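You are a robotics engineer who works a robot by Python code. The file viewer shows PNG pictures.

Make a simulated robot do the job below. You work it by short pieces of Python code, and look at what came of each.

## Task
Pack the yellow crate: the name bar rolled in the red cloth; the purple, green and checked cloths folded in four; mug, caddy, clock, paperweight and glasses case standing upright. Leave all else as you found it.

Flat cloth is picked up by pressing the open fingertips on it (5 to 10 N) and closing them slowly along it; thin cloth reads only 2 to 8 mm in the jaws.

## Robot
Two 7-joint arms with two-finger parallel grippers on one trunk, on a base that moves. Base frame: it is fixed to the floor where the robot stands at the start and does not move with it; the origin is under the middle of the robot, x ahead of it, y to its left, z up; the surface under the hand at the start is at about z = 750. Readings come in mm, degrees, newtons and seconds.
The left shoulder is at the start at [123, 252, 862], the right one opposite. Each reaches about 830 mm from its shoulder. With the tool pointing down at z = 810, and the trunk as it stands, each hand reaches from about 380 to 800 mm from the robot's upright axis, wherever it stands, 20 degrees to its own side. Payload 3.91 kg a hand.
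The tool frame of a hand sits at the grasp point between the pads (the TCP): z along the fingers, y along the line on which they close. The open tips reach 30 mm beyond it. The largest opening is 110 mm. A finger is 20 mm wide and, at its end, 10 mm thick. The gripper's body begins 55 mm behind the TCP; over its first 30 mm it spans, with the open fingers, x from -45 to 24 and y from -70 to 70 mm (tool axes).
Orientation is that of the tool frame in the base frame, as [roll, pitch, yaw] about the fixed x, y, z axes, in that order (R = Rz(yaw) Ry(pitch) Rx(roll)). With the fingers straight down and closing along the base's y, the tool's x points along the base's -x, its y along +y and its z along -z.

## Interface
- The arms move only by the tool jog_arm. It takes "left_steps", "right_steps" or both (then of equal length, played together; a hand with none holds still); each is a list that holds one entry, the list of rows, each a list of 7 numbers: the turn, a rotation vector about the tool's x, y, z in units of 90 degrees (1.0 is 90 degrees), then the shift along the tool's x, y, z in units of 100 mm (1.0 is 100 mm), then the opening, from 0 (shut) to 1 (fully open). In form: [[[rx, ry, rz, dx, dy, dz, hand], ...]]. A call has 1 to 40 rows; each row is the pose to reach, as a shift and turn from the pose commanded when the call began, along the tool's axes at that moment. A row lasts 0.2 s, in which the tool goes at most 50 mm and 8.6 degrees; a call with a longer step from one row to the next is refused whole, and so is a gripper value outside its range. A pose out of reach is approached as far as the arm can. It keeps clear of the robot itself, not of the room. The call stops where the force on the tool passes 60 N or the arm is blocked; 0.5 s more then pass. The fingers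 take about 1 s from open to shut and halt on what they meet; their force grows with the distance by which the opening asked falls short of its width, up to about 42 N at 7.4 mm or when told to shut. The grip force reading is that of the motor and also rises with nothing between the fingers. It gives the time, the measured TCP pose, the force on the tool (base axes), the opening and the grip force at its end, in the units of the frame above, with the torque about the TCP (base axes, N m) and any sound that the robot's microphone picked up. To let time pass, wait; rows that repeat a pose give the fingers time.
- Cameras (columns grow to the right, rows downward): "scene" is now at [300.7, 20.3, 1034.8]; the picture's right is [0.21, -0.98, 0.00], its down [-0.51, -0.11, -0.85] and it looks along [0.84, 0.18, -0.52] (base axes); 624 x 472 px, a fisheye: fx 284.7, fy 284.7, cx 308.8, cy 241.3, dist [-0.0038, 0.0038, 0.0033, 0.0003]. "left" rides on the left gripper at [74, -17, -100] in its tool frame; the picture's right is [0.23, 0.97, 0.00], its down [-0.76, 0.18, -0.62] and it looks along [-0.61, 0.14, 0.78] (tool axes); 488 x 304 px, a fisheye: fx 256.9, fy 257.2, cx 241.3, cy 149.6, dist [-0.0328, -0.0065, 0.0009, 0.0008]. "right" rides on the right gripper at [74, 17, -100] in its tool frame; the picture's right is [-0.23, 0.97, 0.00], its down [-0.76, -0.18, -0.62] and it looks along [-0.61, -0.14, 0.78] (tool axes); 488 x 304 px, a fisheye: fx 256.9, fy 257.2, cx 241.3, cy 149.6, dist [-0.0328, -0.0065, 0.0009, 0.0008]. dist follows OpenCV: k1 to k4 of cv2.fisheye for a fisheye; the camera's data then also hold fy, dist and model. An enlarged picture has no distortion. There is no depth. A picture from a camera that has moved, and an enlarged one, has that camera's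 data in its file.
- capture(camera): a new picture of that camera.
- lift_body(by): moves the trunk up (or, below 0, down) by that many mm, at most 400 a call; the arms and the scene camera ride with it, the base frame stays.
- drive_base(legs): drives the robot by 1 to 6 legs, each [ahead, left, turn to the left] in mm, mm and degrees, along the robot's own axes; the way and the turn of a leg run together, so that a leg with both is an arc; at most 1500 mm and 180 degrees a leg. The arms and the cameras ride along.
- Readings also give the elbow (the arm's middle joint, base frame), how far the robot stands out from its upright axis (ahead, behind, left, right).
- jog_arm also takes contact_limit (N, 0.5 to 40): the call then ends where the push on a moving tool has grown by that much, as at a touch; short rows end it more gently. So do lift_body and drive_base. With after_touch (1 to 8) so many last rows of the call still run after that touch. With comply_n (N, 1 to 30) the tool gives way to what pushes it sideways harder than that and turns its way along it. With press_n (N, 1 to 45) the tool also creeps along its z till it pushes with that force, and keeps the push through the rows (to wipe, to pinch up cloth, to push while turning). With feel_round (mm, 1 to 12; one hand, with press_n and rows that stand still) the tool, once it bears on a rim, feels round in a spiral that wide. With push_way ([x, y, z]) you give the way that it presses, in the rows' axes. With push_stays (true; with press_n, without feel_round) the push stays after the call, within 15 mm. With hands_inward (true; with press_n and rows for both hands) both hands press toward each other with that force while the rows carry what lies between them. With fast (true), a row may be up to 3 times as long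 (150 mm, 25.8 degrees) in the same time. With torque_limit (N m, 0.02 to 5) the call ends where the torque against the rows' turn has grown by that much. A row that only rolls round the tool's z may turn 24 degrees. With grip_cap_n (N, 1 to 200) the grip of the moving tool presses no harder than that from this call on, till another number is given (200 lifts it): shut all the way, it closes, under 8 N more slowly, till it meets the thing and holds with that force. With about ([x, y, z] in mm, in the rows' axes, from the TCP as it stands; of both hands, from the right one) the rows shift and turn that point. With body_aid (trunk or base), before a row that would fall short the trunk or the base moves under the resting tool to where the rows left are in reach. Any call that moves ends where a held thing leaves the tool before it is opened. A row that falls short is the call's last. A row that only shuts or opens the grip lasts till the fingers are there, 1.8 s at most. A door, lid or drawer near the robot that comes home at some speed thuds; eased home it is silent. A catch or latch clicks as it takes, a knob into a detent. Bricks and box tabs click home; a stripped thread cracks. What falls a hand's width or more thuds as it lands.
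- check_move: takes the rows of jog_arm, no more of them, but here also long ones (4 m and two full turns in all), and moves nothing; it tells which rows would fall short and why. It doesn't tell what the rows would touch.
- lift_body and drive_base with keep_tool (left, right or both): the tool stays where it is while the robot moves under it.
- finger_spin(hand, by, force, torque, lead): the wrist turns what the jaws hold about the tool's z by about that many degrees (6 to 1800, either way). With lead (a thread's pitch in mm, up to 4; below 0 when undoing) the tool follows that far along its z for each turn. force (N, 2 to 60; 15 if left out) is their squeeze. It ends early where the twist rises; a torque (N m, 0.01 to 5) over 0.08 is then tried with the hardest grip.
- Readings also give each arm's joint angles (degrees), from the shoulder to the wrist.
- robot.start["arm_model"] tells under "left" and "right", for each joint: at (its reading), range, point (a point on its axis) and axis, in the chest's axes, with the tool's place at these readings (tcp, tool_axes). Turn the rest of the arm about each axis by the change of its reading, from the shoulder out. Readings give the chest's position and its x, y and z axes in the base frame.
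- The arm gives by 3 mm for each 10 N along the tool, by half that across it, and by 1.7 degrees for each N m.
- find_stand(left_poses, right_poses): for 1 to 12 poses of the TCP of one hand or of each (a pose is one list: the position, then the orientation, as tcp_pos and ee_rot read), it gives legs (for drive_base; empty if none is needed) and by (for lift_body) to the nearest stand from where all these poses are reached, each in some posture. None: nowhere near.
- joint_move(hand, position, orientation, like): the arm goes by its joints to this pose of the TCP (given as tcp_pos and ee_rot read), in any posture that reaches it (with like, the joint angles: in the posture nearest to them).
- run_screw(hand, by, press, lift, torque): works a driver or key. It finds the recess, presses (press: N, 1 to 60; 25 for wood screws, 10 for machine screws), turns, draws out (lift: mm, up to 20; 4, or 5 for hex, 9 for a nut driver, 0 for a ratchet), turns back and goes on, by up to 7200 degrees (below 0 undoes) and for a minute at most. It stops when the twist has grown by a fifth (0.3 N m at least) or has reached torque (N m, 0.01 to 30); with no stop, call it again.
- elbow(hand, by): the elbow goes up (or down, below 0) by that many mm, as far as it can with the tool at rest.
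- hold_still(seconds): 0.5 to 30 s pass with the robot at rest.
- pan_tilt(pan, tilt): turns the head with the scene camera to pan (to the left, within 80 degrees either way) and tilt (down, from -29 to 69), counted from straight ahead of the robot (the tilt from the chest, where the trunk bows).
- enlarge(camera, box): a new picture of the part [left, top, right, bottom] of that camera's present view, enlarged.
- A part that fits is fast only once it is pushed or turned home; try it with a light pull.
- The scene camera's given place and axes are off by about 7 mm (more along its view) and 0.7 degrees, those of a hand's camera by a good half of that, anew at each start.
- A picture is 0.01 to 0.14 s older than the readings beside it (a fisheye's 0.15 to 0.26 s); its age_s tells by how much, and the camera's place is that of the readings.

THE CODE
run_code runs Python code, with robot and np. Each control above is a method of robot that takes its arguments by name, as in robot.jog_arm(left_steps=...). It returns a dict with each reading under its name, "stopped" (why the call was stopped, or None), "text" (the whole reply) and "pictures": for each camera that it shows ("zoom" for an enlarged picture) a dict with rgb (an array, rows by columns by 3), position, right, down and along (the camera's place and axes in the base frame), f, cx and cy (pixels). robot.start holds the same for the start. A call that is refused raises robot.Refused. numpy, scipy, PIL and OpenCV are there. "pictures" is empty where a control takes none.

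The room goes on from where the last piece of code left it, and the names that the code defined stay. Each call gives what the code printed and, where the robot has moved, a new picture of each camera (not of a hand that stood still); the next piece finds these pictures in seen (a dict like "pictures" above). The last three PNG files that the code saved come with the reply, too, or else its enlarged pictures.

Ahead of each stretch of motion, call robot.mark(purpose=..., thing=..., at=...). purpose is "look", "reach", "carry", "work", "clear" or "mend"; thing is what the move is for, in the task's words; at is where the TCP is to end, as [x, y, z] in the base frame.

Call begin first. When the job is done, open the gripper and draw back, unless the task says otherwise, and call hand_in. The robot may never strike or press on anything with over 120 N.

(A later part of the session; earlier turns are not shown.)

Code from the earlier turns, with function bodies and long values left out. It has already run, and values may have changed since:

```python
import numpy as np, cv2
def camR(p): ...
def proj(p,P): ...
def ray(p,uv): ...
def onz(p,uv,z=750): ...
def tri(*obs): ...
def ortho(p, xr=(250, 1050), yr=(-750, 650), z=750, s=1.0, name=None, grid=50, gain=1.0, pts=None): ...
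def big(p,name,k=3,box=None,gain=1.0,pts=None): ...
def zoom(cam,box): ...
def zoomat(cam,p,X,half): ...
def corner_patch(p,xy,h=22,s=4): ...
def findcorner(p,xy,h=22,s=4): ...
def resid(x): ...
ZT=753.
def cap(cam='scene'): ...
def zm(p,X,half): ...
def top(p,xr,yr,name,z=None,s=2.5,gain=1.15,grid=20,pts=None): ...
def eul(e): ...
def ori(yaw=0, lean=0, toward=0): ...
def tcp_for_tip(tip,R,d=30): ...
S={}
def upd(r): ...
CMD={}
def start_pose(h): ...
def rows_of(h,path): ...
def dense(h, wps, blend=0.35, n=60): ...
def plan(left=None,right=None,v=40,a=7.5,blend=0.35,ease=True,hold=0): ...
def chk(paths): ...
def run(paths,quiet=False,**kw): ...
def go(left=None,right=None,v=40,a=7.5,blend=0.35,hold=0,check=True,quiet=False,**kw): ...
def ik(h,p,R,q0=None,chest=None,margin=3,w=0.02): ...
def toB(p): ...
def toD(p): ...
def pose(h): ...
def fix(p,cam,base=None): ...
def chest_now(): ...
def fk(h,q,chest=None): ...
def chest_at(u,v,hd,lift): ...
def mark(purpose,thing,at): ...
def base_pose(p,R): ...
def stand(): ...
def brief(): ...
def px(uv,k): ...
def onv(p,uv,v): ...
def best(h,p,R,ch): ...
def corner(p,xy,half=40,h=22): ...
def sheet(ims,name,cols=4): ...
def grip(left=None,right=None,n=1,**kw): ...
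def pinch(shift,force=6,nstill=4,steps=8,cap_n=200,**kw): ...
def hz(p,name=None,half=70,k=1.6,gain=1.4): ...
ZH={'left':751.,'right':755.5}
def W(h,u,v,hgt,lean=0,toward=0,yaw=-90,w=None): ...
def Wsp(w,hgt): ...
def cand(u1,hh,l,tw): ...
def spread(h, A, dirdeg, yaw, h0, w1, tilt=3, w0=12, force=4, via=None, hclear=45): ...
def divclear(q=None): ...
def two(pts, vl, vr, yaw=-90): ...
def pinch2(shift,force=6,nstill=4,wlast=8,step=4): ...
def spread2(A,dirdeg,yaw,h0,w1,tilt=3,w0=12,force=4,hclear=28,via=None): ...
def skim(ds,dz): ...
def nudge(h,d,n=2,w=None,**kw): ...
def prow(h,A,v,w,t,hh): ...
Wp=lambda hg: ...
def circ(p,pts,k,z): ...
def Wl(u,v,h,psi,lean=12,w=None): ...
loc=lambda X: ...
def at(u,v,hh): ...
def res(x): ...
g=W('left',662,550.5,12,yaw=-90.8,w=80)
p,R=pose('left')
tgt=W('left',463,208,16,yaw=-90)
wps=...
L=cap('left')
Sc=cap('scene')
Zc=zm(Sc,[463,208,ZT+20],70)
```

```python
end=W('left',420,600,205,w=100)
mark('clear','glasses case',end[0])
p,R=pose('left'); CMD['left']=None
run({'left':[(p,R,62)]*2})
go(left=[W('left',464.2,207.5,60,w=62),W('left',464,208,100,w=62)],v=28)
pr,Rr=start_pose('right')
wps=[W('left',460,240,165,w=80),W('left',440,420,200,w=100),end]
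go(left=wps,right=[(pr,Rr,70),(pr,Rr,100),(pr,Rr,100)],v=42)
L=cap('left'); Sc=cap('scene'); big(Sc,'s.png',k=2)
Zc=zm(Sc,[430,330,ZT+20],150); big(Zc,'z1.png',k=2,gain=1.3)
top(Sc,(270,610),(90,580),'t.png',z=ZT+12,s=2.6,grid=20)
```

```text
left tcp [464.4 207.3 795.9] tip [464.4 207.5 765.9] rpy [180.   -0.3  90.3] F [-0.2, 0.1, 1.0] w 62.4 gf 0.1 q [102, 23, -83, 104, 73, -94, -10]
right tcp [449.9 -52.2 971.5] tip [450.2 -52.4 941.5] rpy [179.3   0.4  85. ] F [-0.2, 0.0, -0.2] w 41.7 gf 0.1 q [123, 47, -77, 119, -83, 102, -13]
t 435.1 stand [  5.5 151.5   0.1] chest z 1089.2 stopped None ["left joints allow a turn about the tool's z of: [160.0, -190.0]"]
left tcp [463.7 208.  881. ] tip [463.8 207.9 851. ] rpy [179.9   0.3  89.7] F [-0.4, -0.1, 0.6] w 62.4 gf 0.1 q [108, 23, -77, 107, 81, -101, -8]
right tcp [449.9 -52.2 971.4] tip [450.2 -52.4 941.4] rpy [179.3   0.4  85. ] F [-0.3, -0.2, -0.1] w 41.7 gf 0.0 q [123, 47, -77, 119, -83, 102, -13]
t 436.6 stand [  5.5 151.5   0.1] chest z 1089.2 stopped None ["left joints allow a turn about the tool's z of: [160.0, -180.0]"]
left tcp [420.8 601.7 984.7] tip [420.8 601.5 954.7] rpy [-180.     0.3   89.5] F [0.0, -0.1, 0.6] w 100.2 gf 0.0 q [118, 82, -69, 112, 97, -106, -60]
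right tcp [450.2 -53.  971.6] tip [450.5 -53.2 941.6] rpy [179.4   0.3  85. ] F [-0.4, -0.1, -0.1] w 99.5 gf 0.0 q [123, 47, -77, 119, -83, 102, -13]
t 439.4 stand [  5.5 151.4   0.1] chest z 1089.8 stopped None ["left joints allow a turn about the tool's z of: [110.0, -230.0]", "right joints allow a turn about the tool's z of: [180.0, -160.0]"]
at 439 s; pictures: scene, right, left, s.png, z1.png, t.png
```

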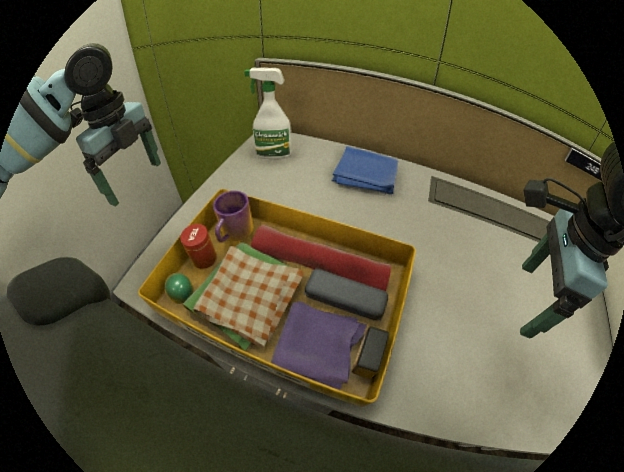

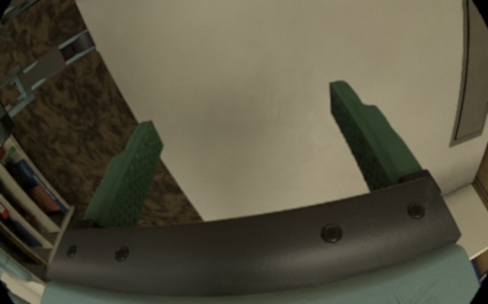

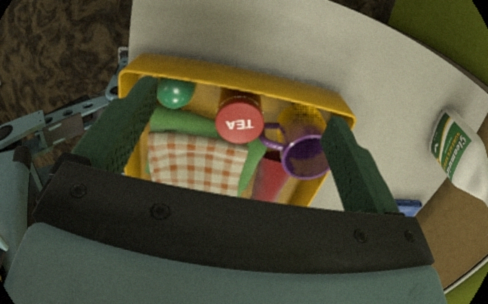

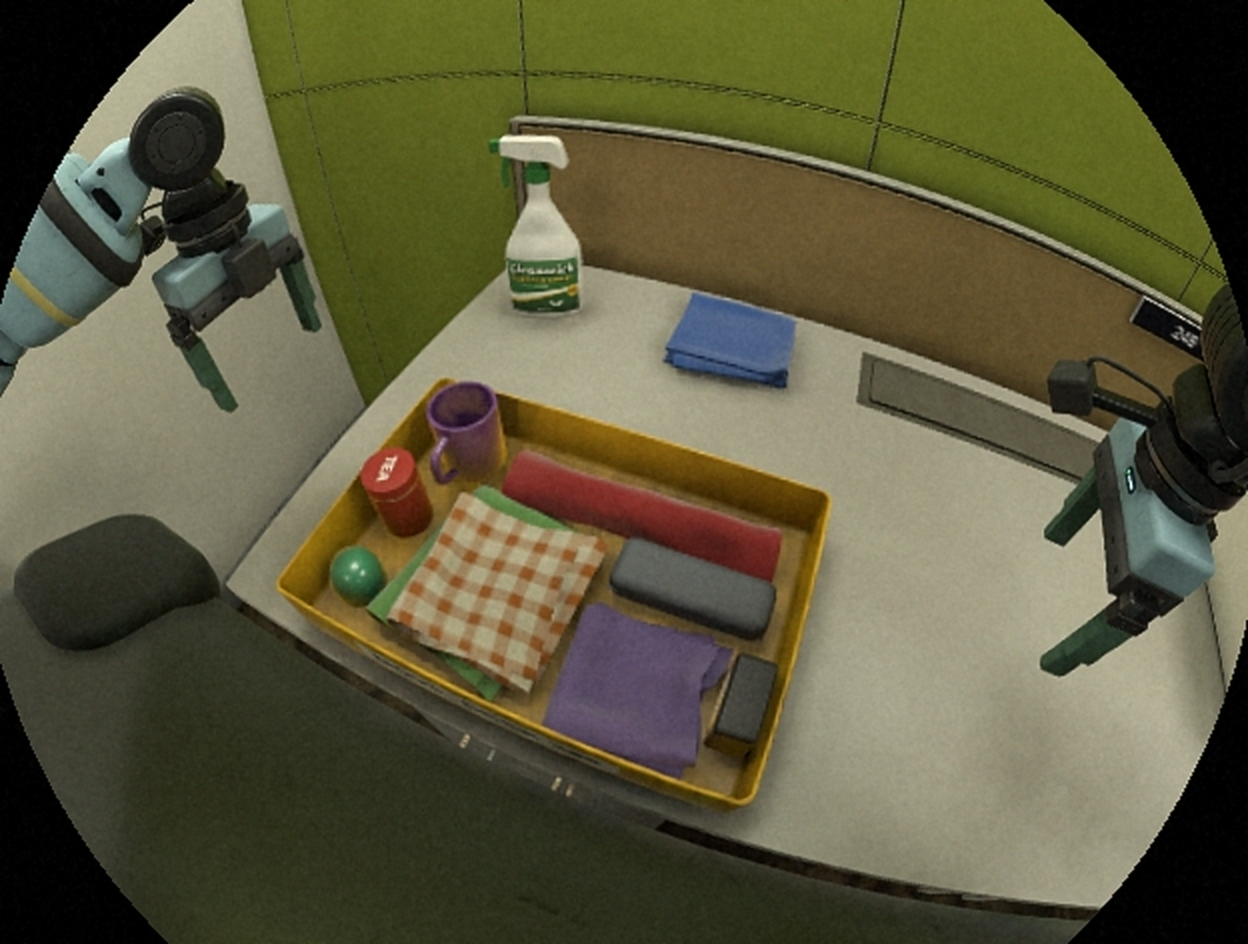

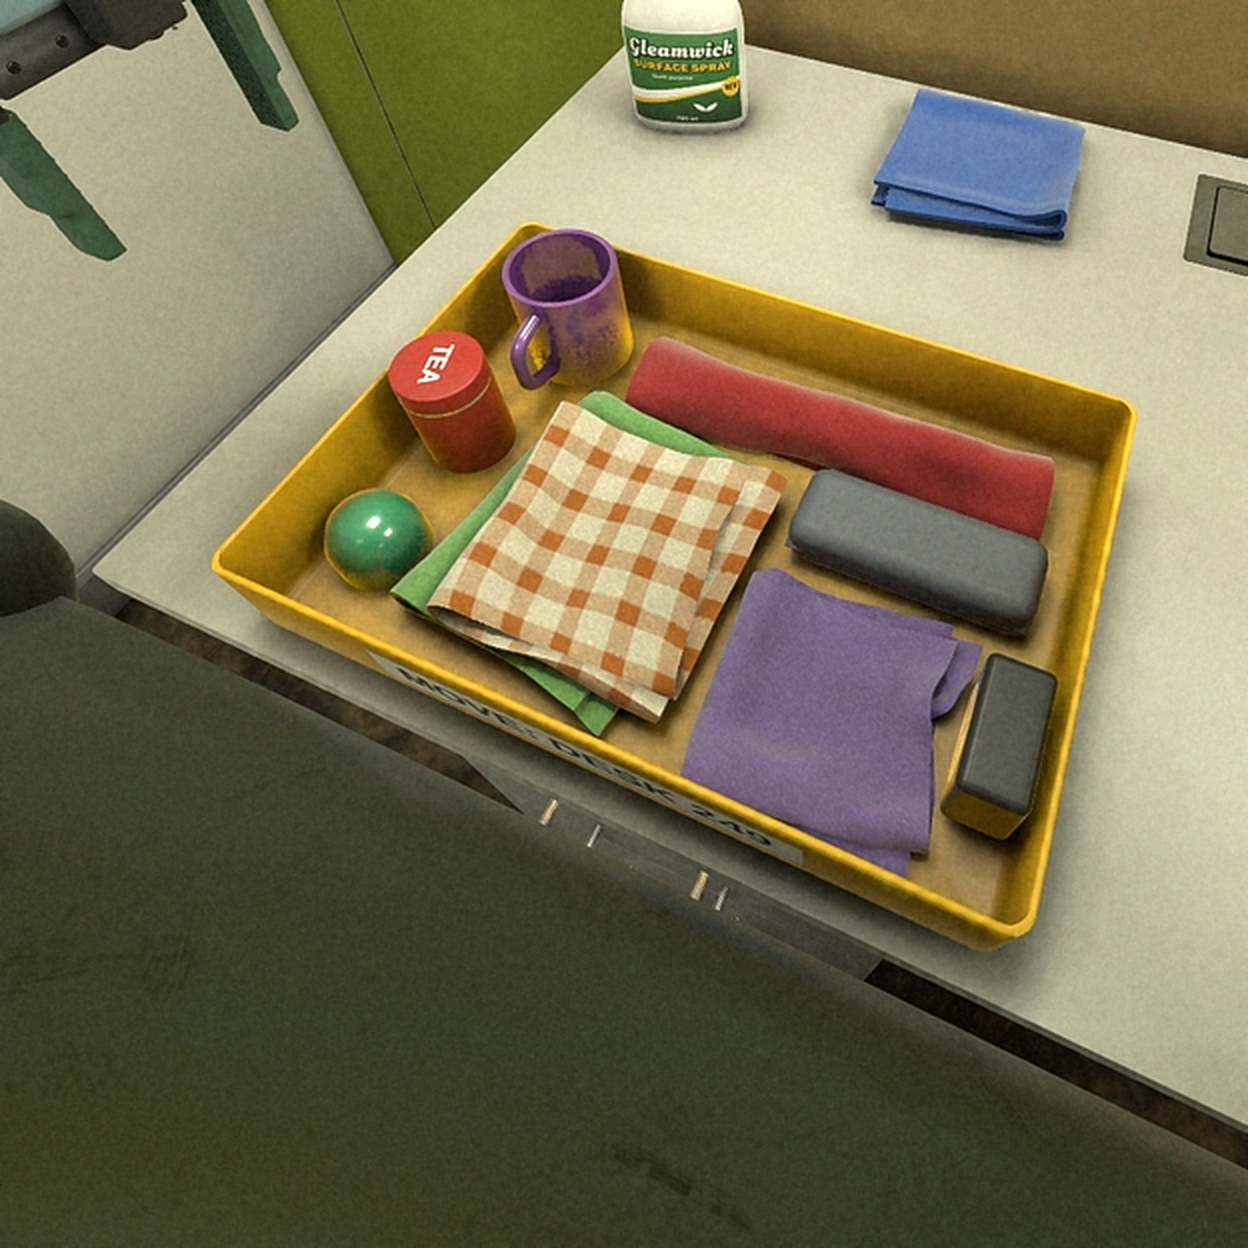

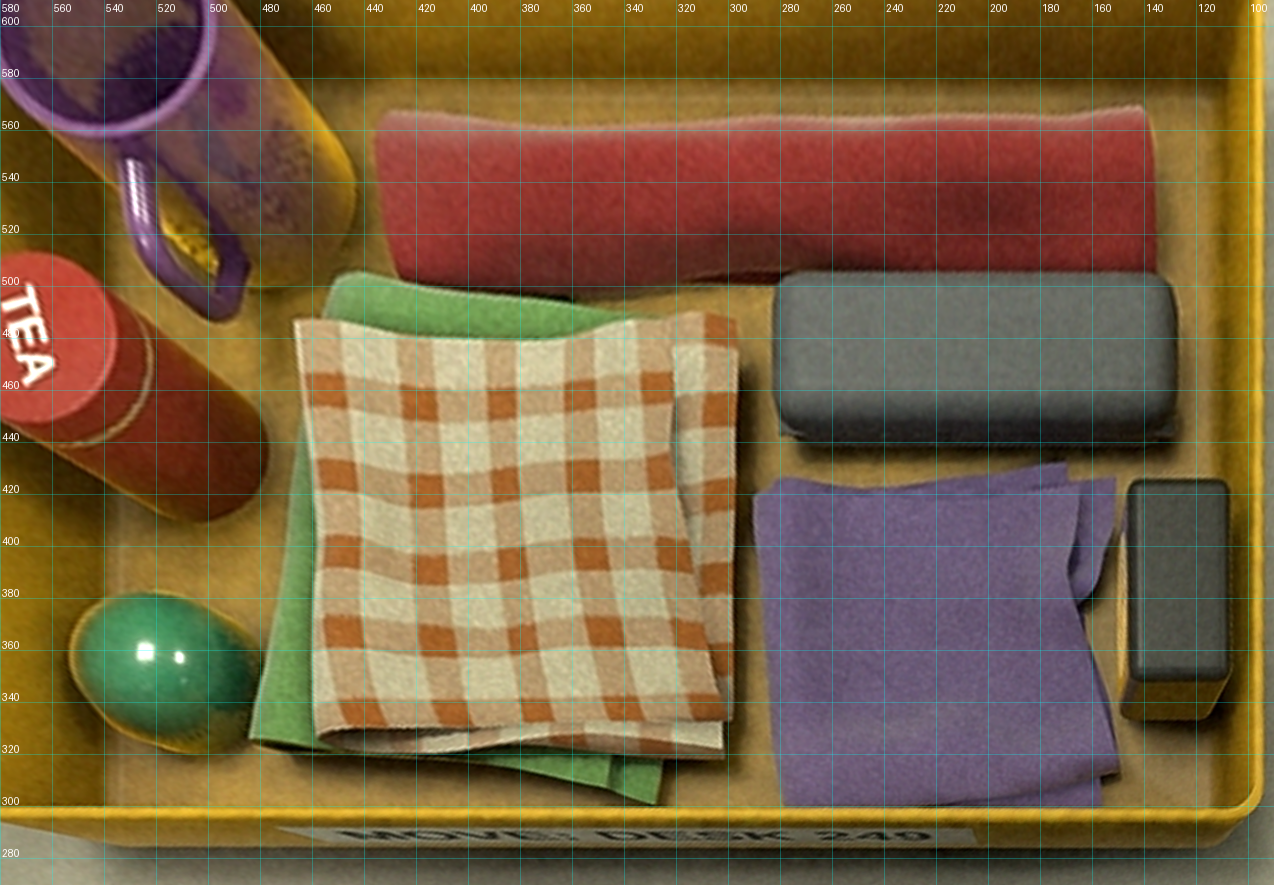

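```python
a=zm(Sc,[400,490,ZT+30],60); big(a,'a.png',k=1.4,gain=1.4)
b=zm(Sc,[510,290,ZT+20],80); big(b,'b.png',k=1.5,gain=1.4)
c=zm(Sc,[380,180,ZT+20],65); big(c,'c.png',k=1.4,gain=1.4)
```

```text
at 439 s; pictures: a.png, b.png, c.png
```

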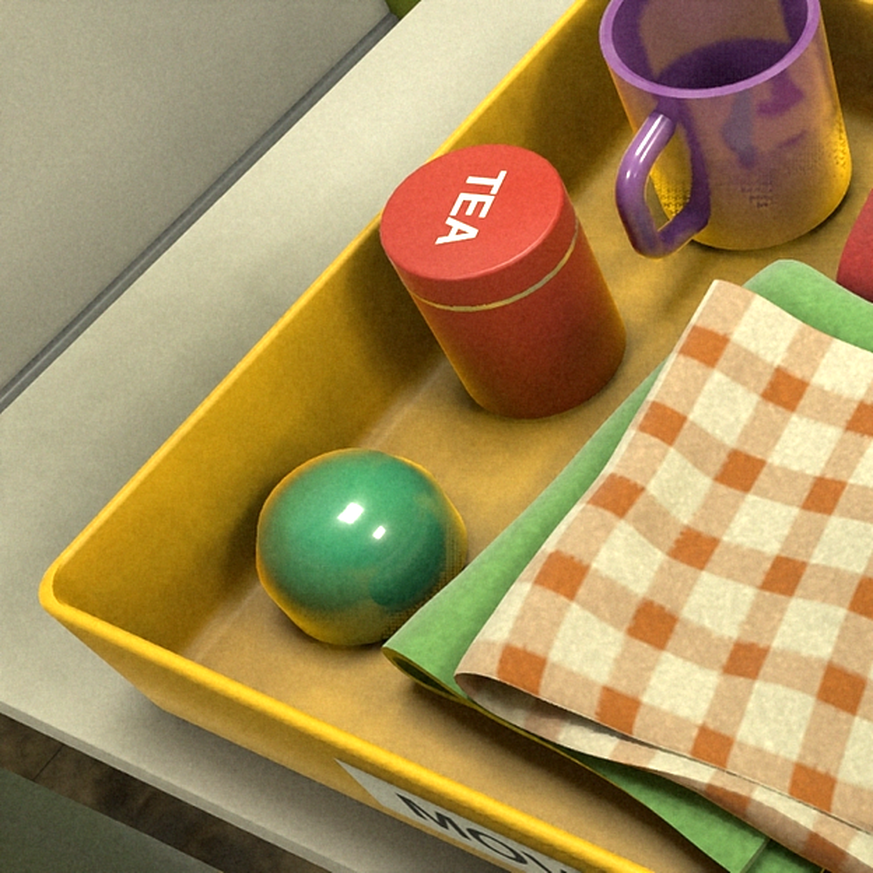

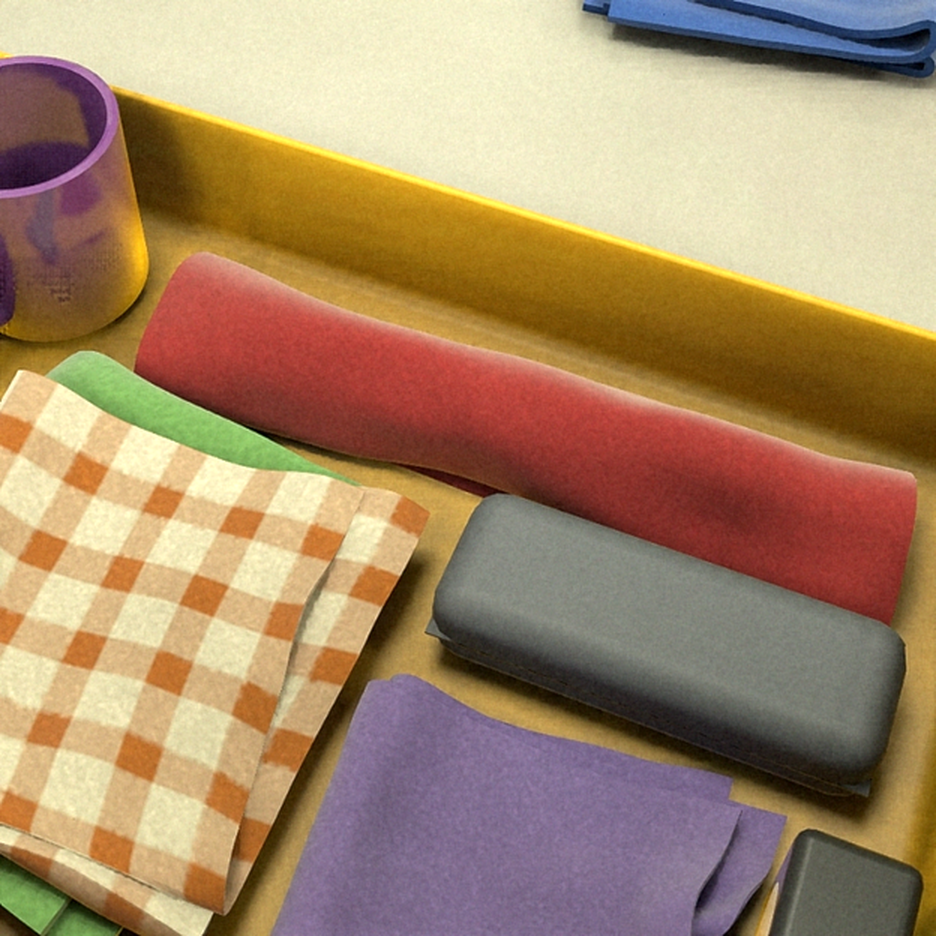

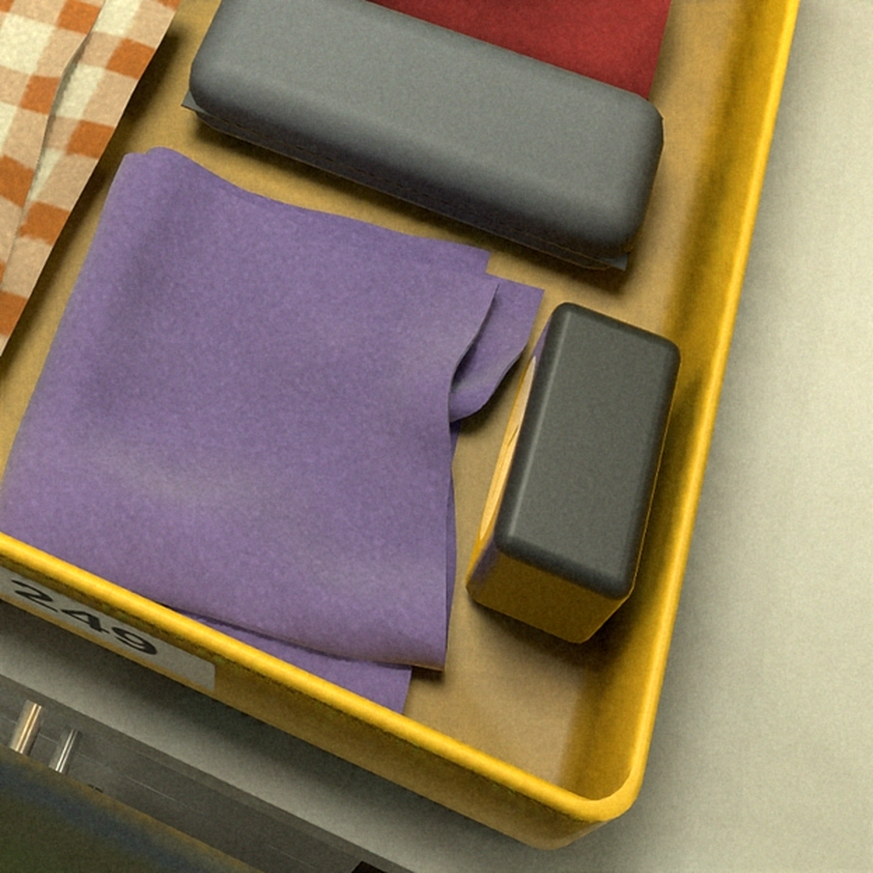

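Request:
hand_in()

```text
Handed in.
```

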